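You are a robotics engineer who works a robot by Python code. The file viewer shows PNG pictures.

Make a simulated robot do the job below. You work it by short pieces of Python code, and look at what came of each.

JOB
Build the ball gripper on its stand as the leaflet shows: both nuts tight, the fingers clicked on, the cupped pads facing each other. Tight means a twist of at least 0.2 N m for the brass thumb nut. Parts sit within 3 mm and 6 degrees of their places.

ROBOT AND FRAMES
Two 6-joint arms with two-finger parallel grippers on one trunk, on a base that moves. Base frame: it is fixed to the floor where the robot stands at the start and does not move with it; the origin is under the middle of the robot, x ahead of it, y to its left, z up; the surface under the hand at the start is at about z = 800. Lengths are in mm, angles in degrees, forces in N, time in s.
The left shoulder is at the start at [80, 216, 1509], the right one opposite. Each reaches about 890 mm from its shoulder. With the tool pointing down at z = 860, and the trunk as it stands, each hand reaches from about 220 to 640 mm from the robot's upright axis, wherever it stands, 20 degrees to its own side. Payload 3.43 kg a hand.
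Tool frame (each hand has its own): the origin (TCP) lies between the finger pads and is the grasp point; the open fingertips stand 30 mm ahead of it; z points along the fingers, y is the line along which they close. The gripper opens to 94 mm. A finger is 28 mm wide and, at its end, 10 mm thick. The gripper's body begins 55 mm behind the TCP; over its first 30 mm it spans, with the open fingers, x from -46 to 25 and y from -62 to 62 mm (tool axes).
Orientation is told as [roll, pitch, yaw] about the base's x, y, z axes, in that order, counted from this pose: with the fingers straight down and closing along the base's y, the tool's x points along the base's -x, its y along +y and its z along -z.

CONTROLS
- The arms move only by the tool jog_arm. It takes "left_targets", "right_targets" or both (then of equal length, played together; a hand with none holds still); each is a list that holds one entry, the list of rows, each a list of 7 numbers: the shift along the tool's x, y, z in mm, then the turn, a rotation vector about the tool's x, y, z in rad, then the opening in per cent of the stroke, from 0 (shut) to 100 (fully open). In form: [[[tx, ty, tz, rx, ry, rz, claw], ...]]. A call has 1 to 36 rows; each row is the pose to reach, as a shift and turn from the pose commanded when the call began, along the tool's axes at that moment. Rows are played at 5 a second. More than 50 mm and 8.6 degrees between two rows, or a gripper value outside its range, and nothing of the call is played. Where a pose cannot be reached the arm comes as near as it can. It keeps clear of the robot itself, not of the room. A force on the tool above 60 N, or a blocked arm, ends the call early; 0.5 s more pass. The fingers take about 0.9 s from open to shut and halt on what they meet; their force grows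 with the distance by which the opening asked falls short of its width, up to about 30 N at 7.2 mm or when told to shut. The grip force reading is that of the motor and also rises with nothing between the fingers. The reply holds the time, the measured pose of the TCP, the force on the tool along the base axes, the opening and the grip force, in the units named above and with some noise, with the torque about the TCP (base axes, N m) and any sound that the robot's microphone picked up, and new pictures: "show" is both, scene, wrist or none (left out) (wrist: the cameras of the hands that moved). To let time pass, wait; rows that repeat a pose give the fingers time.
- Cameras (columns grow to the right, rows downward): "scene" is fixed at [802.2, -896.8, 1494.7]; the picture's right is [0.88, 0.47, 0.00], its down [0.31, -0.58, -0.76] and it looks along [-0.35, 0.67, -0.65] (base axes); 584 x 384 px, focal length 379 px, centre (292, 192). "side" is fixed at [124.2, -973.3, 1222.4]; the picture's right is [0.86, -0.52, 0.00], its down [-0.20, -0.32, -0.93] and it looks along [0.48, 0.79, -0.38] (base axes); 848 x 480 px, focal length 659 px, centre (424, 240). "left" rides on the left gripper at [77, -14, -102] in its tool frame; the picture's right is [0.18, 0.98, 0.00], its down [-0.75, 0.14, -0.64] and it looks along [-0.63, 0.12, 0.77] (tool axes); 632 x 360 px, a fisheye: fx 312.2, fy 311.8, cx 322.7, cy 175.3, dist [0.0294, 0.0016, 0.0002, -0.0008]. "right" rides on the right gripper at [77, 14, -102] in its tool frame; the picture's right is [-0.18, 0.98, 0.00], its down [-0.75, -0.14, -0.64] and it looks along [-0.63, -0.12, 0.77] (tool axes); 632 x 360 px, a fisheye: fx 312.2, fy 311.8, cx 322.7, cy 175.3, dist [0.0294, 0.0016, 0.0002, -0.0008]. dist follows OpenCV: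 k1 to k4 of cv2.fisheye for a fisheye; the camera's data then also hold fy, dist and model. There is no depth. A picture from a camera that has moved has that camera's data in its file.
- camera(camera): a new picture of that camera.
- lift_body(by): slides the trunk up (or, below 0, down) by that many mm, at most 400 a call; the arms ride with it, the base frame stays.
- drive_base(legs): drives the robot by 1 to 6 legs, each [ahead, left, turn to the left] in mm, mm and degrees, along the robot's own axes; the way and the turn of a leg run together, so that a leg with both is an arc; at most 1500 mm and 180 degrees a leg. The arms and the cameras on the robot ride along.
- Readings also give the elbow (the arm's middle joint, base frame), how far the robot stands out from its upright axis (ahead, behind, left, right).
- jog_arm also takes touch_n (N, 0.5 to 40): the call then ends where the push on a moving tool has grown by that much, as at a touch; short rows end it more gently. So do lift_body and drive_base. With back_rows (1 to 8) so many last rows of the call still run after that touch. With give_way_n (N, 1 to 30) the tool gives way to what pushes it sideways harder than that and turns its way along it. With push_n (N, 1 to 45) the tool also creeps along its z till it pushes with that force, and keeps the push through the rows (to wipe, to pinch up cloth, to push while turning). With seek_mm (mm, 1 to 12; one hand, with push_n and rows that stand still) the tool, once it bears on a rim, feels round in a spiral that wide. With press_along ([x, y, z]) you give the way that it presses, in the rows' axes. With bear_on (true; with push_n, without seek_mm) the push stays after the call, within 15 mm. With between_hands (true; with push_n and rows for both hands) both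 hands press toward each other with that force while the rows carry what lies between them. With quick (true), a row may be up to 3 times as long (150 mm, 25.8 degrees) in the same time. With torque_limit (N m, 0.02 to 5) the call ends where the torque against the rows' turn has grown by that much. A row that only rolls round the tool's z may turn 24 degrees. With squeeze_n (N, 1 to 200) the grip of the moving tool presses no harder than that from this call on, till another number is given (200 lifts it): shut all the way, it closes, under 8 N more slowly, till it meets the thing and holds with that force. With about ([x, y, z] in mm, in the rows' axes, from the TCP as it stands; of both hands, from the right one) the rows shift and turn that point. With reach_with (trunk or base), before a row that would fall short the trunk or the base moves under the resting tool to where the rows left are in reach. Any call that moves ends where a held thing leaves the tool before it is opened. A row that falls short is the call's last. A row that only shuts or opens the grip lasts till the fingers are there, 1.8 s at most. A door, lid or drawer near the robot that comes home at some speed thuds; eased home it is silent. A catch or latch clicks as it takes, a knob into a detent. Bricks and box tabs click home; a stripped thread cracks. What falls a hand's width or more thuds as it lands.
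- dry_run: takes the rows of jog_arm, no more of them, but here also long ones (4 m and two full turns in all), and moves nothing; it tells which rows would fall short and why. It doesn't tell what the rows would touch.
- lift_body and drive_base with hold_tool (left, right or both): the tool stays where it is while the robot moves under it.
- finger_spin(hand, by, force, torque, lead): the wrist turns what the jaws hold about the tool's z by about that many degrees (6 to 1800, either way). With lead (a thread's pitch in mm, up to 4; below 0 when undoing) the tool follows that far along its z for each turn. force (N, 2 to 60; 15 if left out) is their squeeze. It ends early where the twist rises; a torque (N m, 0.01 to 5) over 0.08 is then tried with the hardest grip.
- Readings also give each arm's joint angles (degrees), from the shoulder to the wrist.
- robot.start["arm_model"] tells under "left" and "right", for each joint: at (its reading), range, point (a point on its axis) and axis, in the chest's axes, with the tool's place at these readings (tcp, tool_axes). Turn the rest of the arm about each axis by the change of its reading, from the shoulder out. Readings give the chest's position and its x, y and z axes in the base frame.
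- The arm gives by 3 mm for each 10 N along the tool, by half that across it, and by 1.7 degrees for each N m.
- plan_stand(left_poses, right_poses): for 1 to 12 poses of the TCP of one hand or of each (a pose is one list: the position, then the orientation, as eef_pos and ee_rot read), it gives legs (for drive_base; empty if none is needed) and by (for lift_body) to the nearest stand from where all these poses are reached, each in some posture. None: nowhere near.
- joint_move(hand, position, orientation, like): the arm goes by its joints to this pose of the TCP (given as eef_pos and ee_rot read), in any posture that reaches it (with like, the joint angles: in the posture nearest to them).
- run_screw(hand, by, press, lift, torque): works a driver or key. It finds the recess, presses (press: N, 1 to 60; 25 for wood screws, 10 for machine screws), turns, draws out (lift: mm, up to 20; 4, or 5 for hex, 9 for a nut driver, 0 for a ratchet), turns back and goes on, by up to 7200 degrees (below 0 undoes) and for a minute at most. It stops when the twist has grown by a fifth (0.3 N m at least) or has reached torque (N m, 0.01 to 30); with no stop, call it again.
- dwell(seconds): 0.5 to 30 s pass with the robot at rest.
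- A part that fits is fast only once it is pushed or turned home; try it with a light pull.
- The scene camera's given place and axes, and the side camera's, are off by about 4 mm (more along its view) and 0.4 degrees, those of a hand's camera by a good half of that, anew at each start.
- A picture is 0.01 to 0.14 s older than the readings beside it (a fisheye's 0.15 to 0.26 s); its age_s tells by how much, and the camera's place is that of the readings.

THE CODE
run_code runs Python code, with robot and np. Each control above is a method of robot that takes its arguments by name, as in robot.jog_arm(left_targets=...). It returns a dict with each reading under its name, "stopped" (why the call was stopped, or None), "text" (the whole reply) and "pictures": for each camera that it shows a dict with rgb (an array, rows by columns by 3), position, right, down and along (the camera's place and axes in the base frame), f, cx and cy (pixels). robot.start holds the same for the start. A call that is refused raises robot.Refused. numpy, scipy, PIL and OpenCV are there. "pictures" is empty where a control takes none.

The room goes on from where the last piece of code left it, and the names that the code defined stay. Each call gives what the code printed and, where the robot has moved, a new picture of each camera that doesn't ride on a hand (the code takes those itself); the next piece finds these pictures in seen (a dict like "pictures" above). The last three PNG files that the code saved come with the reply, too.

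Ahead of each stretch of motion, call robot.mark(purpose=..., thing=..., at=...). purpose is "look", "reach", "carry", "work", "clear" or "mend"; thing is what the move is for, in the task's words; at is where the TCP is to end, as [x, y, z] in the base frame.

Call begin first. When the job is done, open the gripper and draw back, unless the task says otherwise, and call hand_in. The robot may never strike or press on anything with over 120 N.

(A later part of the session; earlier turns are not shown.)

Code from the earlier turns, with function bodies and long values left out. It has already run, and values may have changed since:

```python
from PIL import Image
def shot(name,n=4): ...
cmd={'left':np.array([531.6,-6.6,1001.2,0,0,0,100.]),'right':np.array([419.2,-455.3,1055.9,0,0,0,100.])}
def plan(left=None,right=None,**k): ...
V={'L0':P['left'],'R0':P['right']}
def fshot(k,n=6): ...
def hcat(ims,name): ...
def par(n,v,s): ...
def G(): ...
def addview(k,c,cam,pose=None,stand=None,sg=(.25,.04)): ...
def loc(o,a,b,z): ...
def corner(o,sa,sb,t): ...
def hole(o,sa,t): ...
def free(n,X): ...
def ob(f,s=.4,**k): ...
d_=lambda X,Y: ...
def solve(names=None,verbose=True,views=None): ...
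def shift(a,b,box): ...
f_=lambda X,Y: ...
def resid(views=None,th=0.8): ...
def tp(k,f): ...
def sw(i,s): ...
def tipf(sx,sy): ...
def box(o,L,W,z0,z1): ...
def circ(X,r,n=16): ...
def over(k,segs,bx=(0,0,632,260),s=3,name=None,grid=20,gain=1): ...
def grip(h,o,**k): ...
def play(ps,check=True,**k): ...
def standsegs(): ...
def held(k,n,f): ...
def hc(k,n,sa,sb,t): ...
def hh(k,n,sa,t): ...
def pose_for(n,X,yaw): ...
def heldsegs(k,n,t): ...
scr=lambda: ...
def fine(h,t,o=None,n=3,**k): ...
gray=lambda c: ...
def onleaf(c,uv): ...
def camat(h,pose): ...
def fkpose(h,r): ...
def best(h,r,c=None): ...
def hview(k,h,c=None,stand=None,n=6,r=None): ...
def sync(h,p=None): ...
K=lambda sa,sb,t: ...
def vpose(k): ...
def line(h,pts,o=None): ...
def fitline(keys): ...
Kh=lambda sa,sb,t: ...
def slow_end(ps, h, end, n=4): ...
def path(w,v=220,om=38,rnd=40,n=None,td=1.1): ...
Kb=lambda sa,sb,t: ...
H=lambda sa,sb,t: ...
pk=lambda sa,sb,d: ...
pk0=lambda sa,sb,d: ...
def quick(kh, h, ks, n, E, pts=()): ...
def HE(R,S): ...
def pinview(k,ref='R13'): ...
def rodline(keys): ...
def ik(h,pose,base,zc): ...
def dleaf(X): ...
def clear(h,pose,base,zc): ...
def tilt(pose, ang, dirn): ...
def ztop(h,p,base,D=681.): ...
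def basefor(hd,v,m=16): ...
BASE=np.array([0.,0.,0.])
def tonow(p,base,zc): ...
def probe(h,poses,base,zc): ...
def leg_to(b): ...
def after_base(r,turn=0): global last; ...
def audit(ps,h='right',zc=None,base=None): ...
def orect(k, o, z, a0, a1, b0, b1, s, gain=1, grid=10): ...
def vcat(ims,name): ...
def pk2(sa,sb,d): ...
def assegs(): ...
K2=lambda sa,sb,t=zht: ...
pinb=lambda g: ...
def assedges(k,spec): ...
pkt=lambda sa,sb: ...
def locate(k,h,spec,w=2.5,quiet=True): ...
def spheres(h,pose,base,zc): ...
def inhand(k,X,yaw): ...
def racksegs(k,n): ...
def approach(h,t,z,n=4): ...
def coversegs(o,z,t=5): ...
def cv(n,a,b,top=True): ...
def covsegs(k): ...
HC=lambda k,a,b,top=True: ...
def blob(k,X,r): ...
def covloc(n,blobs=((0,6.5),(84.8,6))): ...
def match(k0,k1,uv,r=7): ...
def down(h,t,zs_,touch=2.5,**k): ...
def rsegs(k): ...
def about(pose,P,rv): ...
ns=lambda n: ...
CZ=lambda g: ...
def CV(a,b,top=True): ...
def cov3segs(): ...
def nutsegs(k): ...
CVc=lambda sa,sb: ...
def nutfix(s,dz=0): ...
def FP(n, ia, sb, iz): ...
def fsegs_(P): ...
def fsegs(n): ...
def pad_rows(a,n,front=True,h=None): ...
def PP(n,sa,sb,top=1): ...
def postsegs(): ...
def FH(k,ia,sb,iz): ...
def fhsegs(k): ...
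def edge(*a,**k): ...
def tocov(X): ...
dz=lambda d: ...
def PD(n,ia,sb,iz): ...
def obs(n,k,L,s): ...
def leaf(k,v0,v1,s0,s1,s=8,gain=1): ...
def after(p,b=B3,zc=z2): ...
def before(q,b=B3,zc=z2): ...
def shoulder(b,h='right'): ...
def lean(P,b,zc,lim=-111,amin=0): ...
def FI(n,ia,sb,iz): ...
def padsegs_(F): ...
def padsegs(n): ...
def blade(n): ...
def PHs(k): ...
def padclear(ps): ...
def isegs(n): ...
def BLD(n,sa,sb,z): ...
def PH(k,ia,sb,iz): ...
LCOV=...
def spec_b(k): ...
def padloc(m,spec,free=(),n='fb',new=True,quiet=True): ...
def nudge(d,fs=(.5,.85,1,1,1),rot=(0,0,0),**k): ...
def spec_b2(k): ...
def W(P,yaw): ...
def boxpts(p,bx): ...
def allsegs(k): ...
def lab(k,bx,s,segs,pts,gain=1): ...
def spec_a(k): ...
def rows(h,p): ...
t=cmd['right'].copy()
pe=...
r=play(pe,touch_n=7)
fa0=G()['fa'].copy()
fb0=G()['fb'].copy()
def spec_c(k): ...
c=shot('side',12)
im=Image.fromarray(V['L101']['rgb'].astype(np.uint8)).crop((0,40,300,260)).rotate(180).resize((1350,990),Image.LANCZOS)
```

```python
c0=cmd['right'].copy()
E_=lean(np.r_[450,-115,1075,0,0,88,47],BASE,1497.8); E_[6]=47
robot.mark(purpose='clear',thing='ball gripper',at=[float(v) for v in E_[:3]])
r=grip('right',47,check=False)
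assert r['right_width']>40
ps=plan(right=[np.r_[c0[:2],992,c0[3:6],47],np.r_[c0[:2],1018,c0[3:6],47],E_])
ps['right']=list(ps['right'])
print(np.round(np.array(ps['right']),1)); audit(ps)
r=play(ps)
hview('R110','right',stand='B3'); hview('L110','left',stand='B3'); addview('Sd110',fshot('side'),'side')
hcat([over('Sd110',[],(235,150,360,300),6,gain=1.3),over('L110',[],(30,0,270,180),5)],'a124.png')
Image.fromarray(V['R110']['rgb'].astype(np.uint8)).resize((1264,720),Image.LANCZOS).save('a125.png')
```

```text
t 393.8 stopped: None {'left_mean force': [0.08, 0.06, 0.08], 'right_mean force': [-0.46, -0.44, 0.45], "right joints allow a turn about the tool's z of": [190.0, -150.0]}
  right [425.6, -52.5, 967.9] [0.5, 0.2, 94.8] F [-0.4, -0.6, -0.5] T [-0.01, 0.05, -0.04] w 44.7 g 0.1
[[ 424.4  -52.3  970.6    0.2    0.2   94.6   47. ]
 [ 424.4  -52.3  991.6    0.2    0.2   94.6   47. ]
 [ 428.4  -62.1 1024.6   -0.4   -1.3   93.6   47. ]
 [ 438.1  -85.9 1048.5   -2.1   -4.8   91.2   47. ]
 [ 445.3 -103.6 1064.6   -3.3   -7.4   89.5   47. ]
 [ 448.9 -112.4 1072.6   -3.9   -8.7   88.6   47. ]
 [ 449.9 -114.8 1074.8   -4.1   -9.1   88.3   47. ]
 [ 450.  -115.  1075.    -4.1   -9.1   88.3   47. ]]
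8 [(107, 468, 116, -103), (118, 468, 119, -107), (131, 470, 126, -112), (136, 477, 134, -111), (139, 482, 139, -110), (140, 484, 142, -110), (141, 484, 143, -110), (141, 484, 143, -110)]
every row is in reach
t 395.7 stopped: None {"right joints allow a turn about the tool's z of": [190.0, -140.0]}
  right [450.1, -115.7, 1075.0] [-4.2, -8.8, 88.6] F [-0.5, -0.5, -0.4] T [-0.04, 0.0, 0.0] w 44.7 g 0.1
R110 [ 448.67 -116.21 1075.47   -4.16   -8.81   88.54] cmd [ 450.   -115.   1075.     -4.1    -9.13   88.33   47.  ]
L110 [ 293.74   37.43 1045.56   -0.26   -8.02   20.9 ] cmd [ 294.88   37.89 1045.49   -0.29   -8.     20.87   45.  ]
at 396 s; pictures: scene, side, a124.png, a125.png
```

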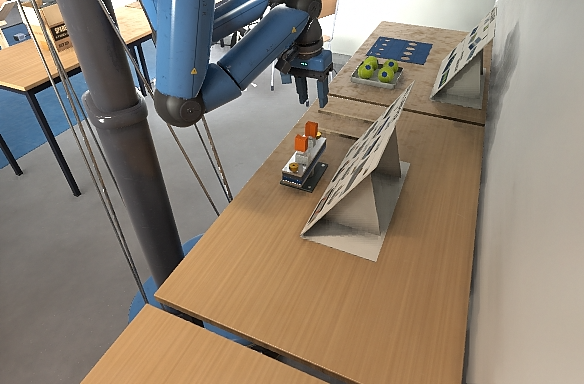

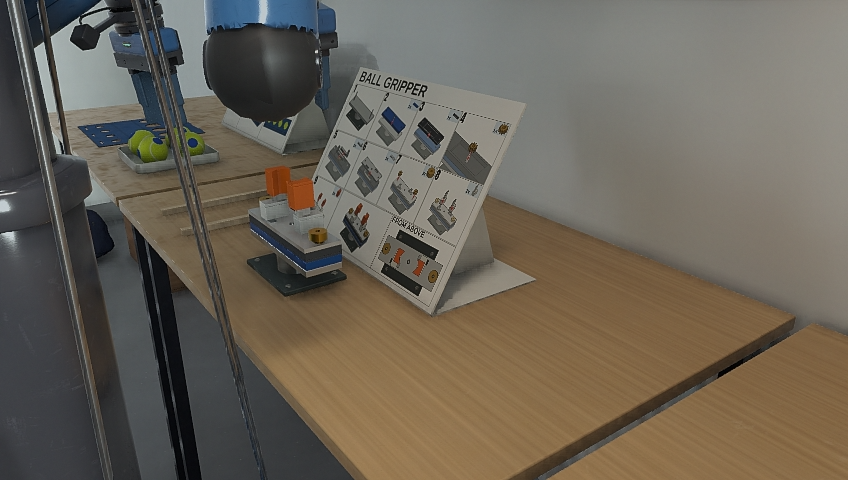

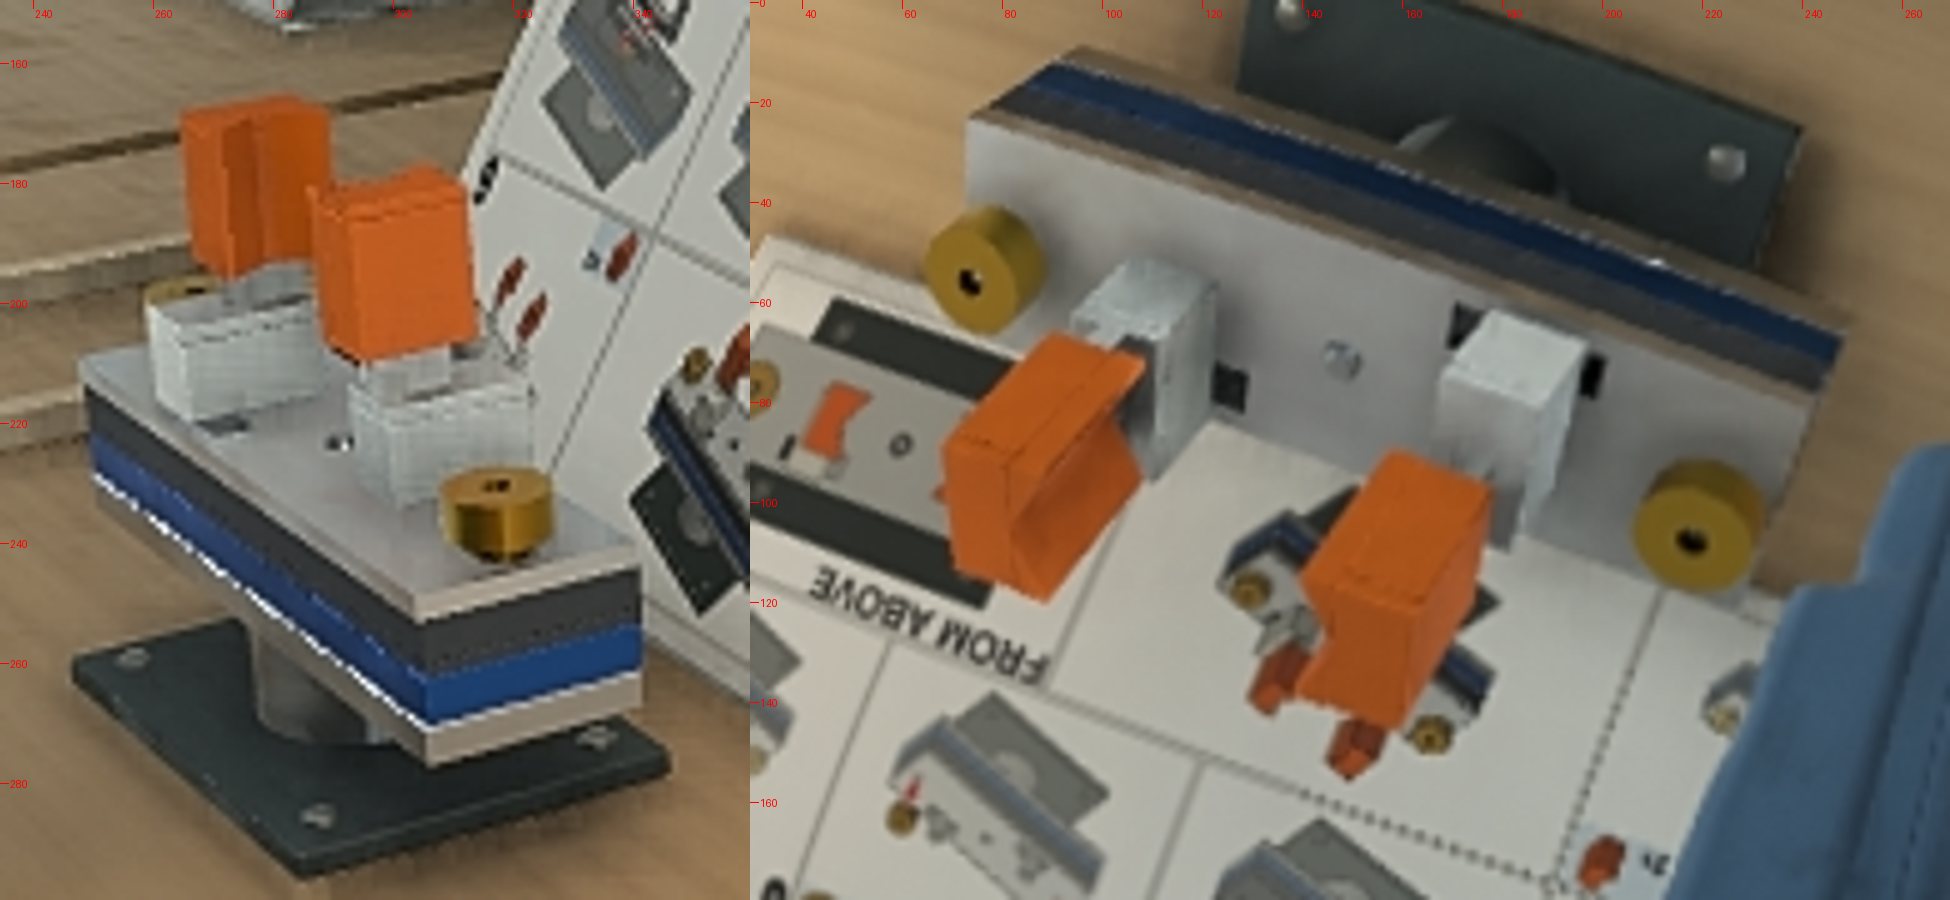

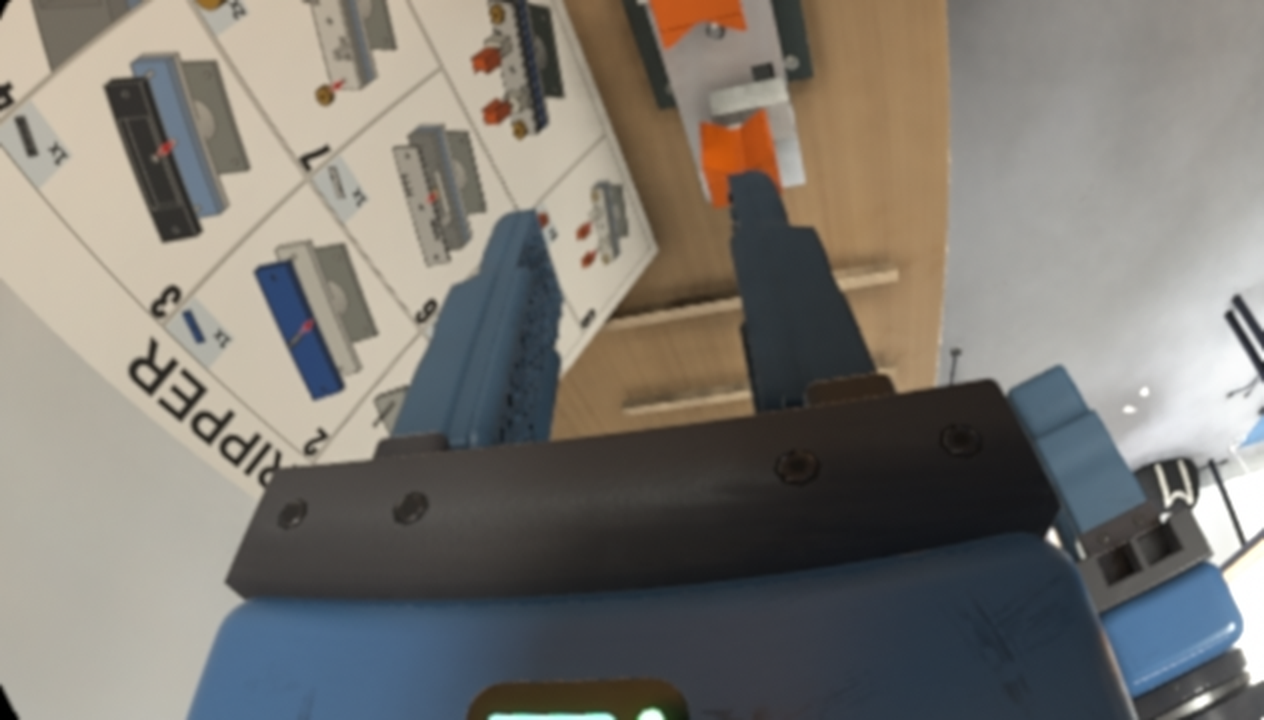

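```python
c3_=G()['cov3']
def nompad(sg):
    out=[]
    P2=[(47,-14.85),(47,14.85),(25.55,14.85),(32.7,0),(25.55,-14.85)]
    for z in (914.2,952.2):
        for i in range(5):
            out.append((loc(c3_,sg*P2[i][0],P2[i][1],z),loc(c3_,sg*P2[(i+1)%5][0],P2[(i+1)%5][1],z)))
    for p_ in P2: out.append((loc(c3_,sg*p_[0],p_[1],914.2),loc(c3_,sg*p_[0],p_[1],952.2)))
    return out
par('vL110',G()['vL108'],[.3,.3,.3,.05,.05,.05])
sg_=nompad(1)+nompad(-1)+list(cov3segs())
hcat([over('Sd110',sg_,(235,150,360,300),6,gain=1.3),over('L110',sg_,(30,0,270,180),5)],'a126.png')
s0=robot.start['pictures']
ims=[]
for nm_ in ('scene','side'):
    if nm_ in s0:
        ims.append(Image.fromarray(np.hstack([s0[nm_]['rgb'].astype(np.uint8),shot(nm_,3)['rgb'].astype(np.uint8)])))
vcat(ims,'a127.png')
```

```text
at 396 s; pictures: a126.png, a127.png
```

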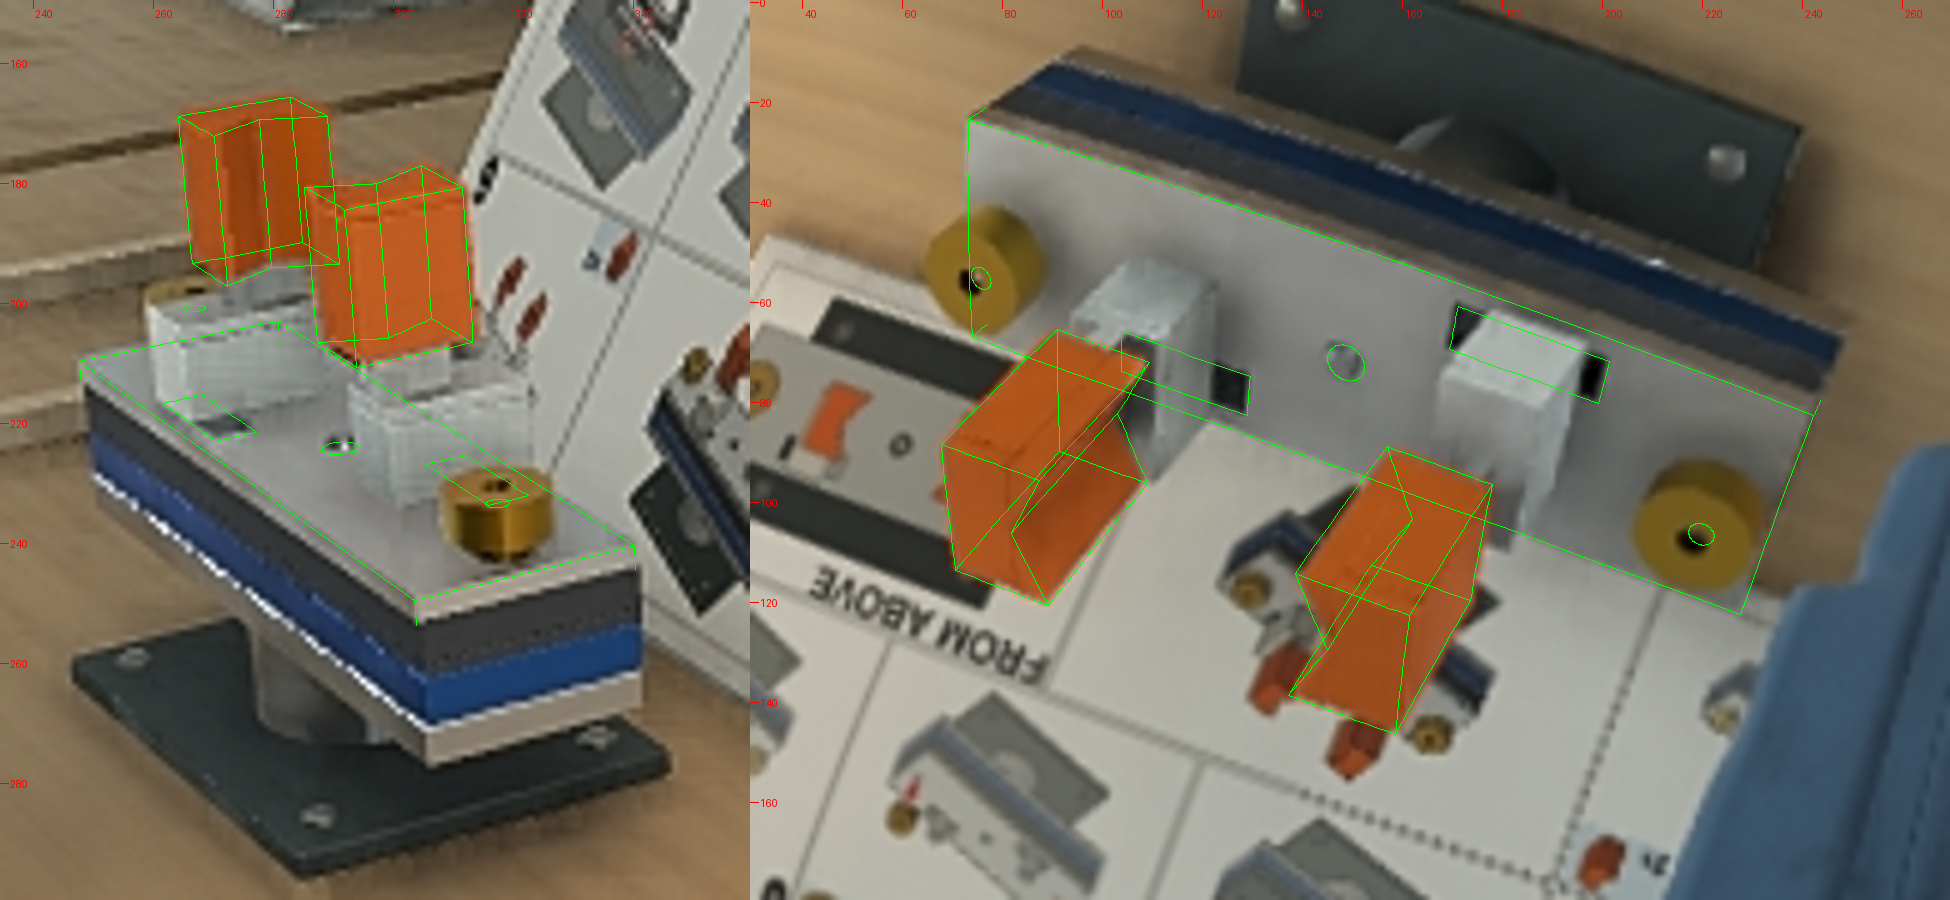

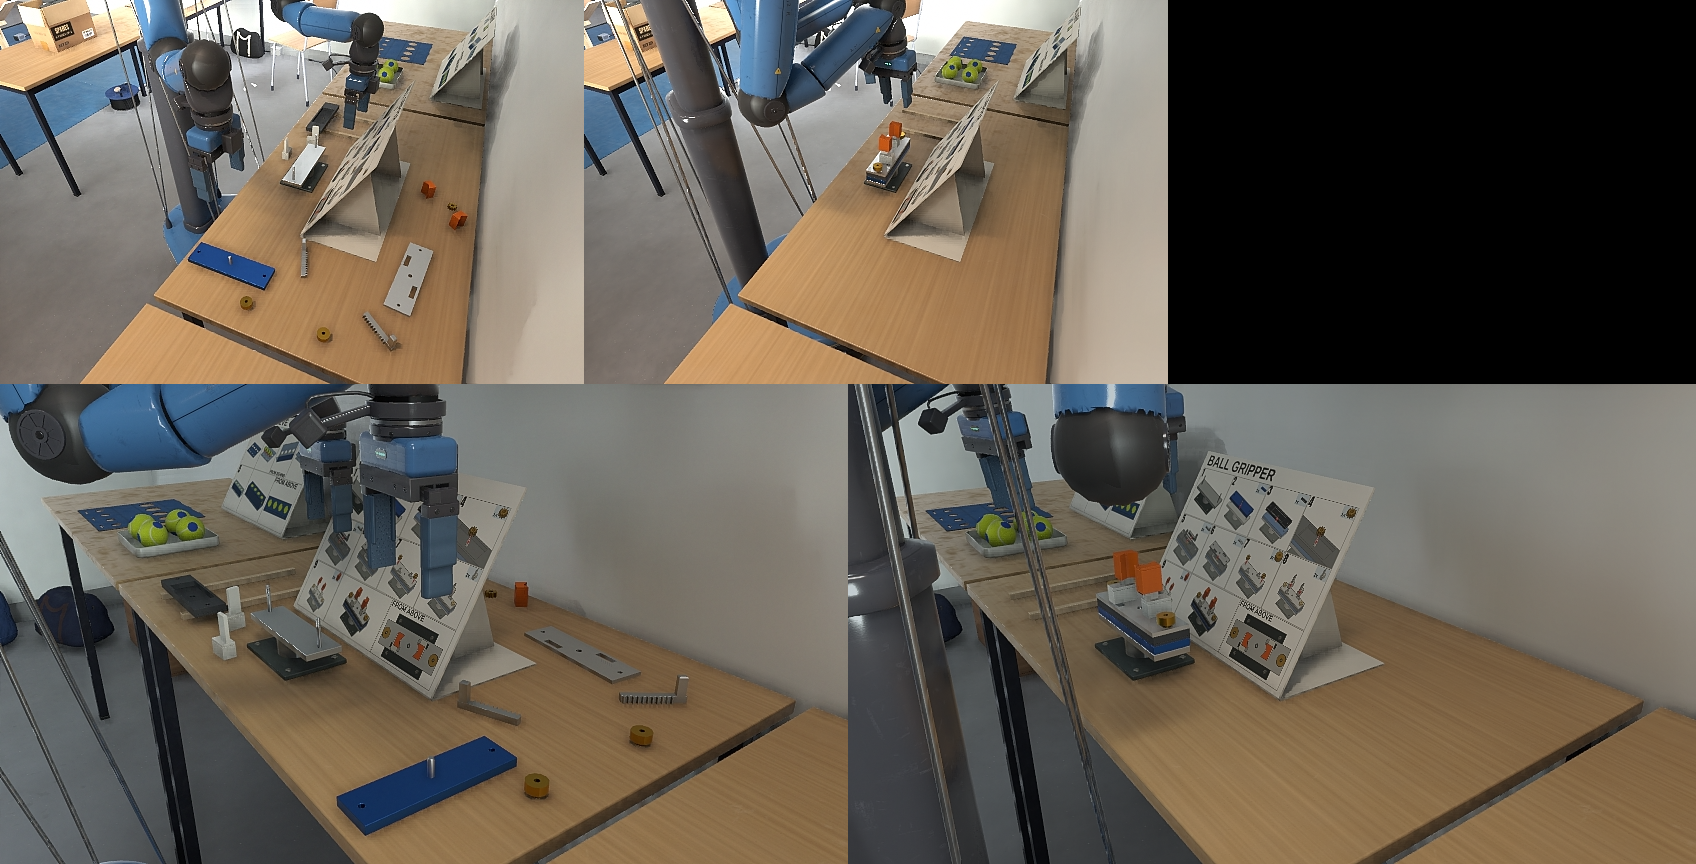

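Request:
hand_in()

```text
Handed in.
```

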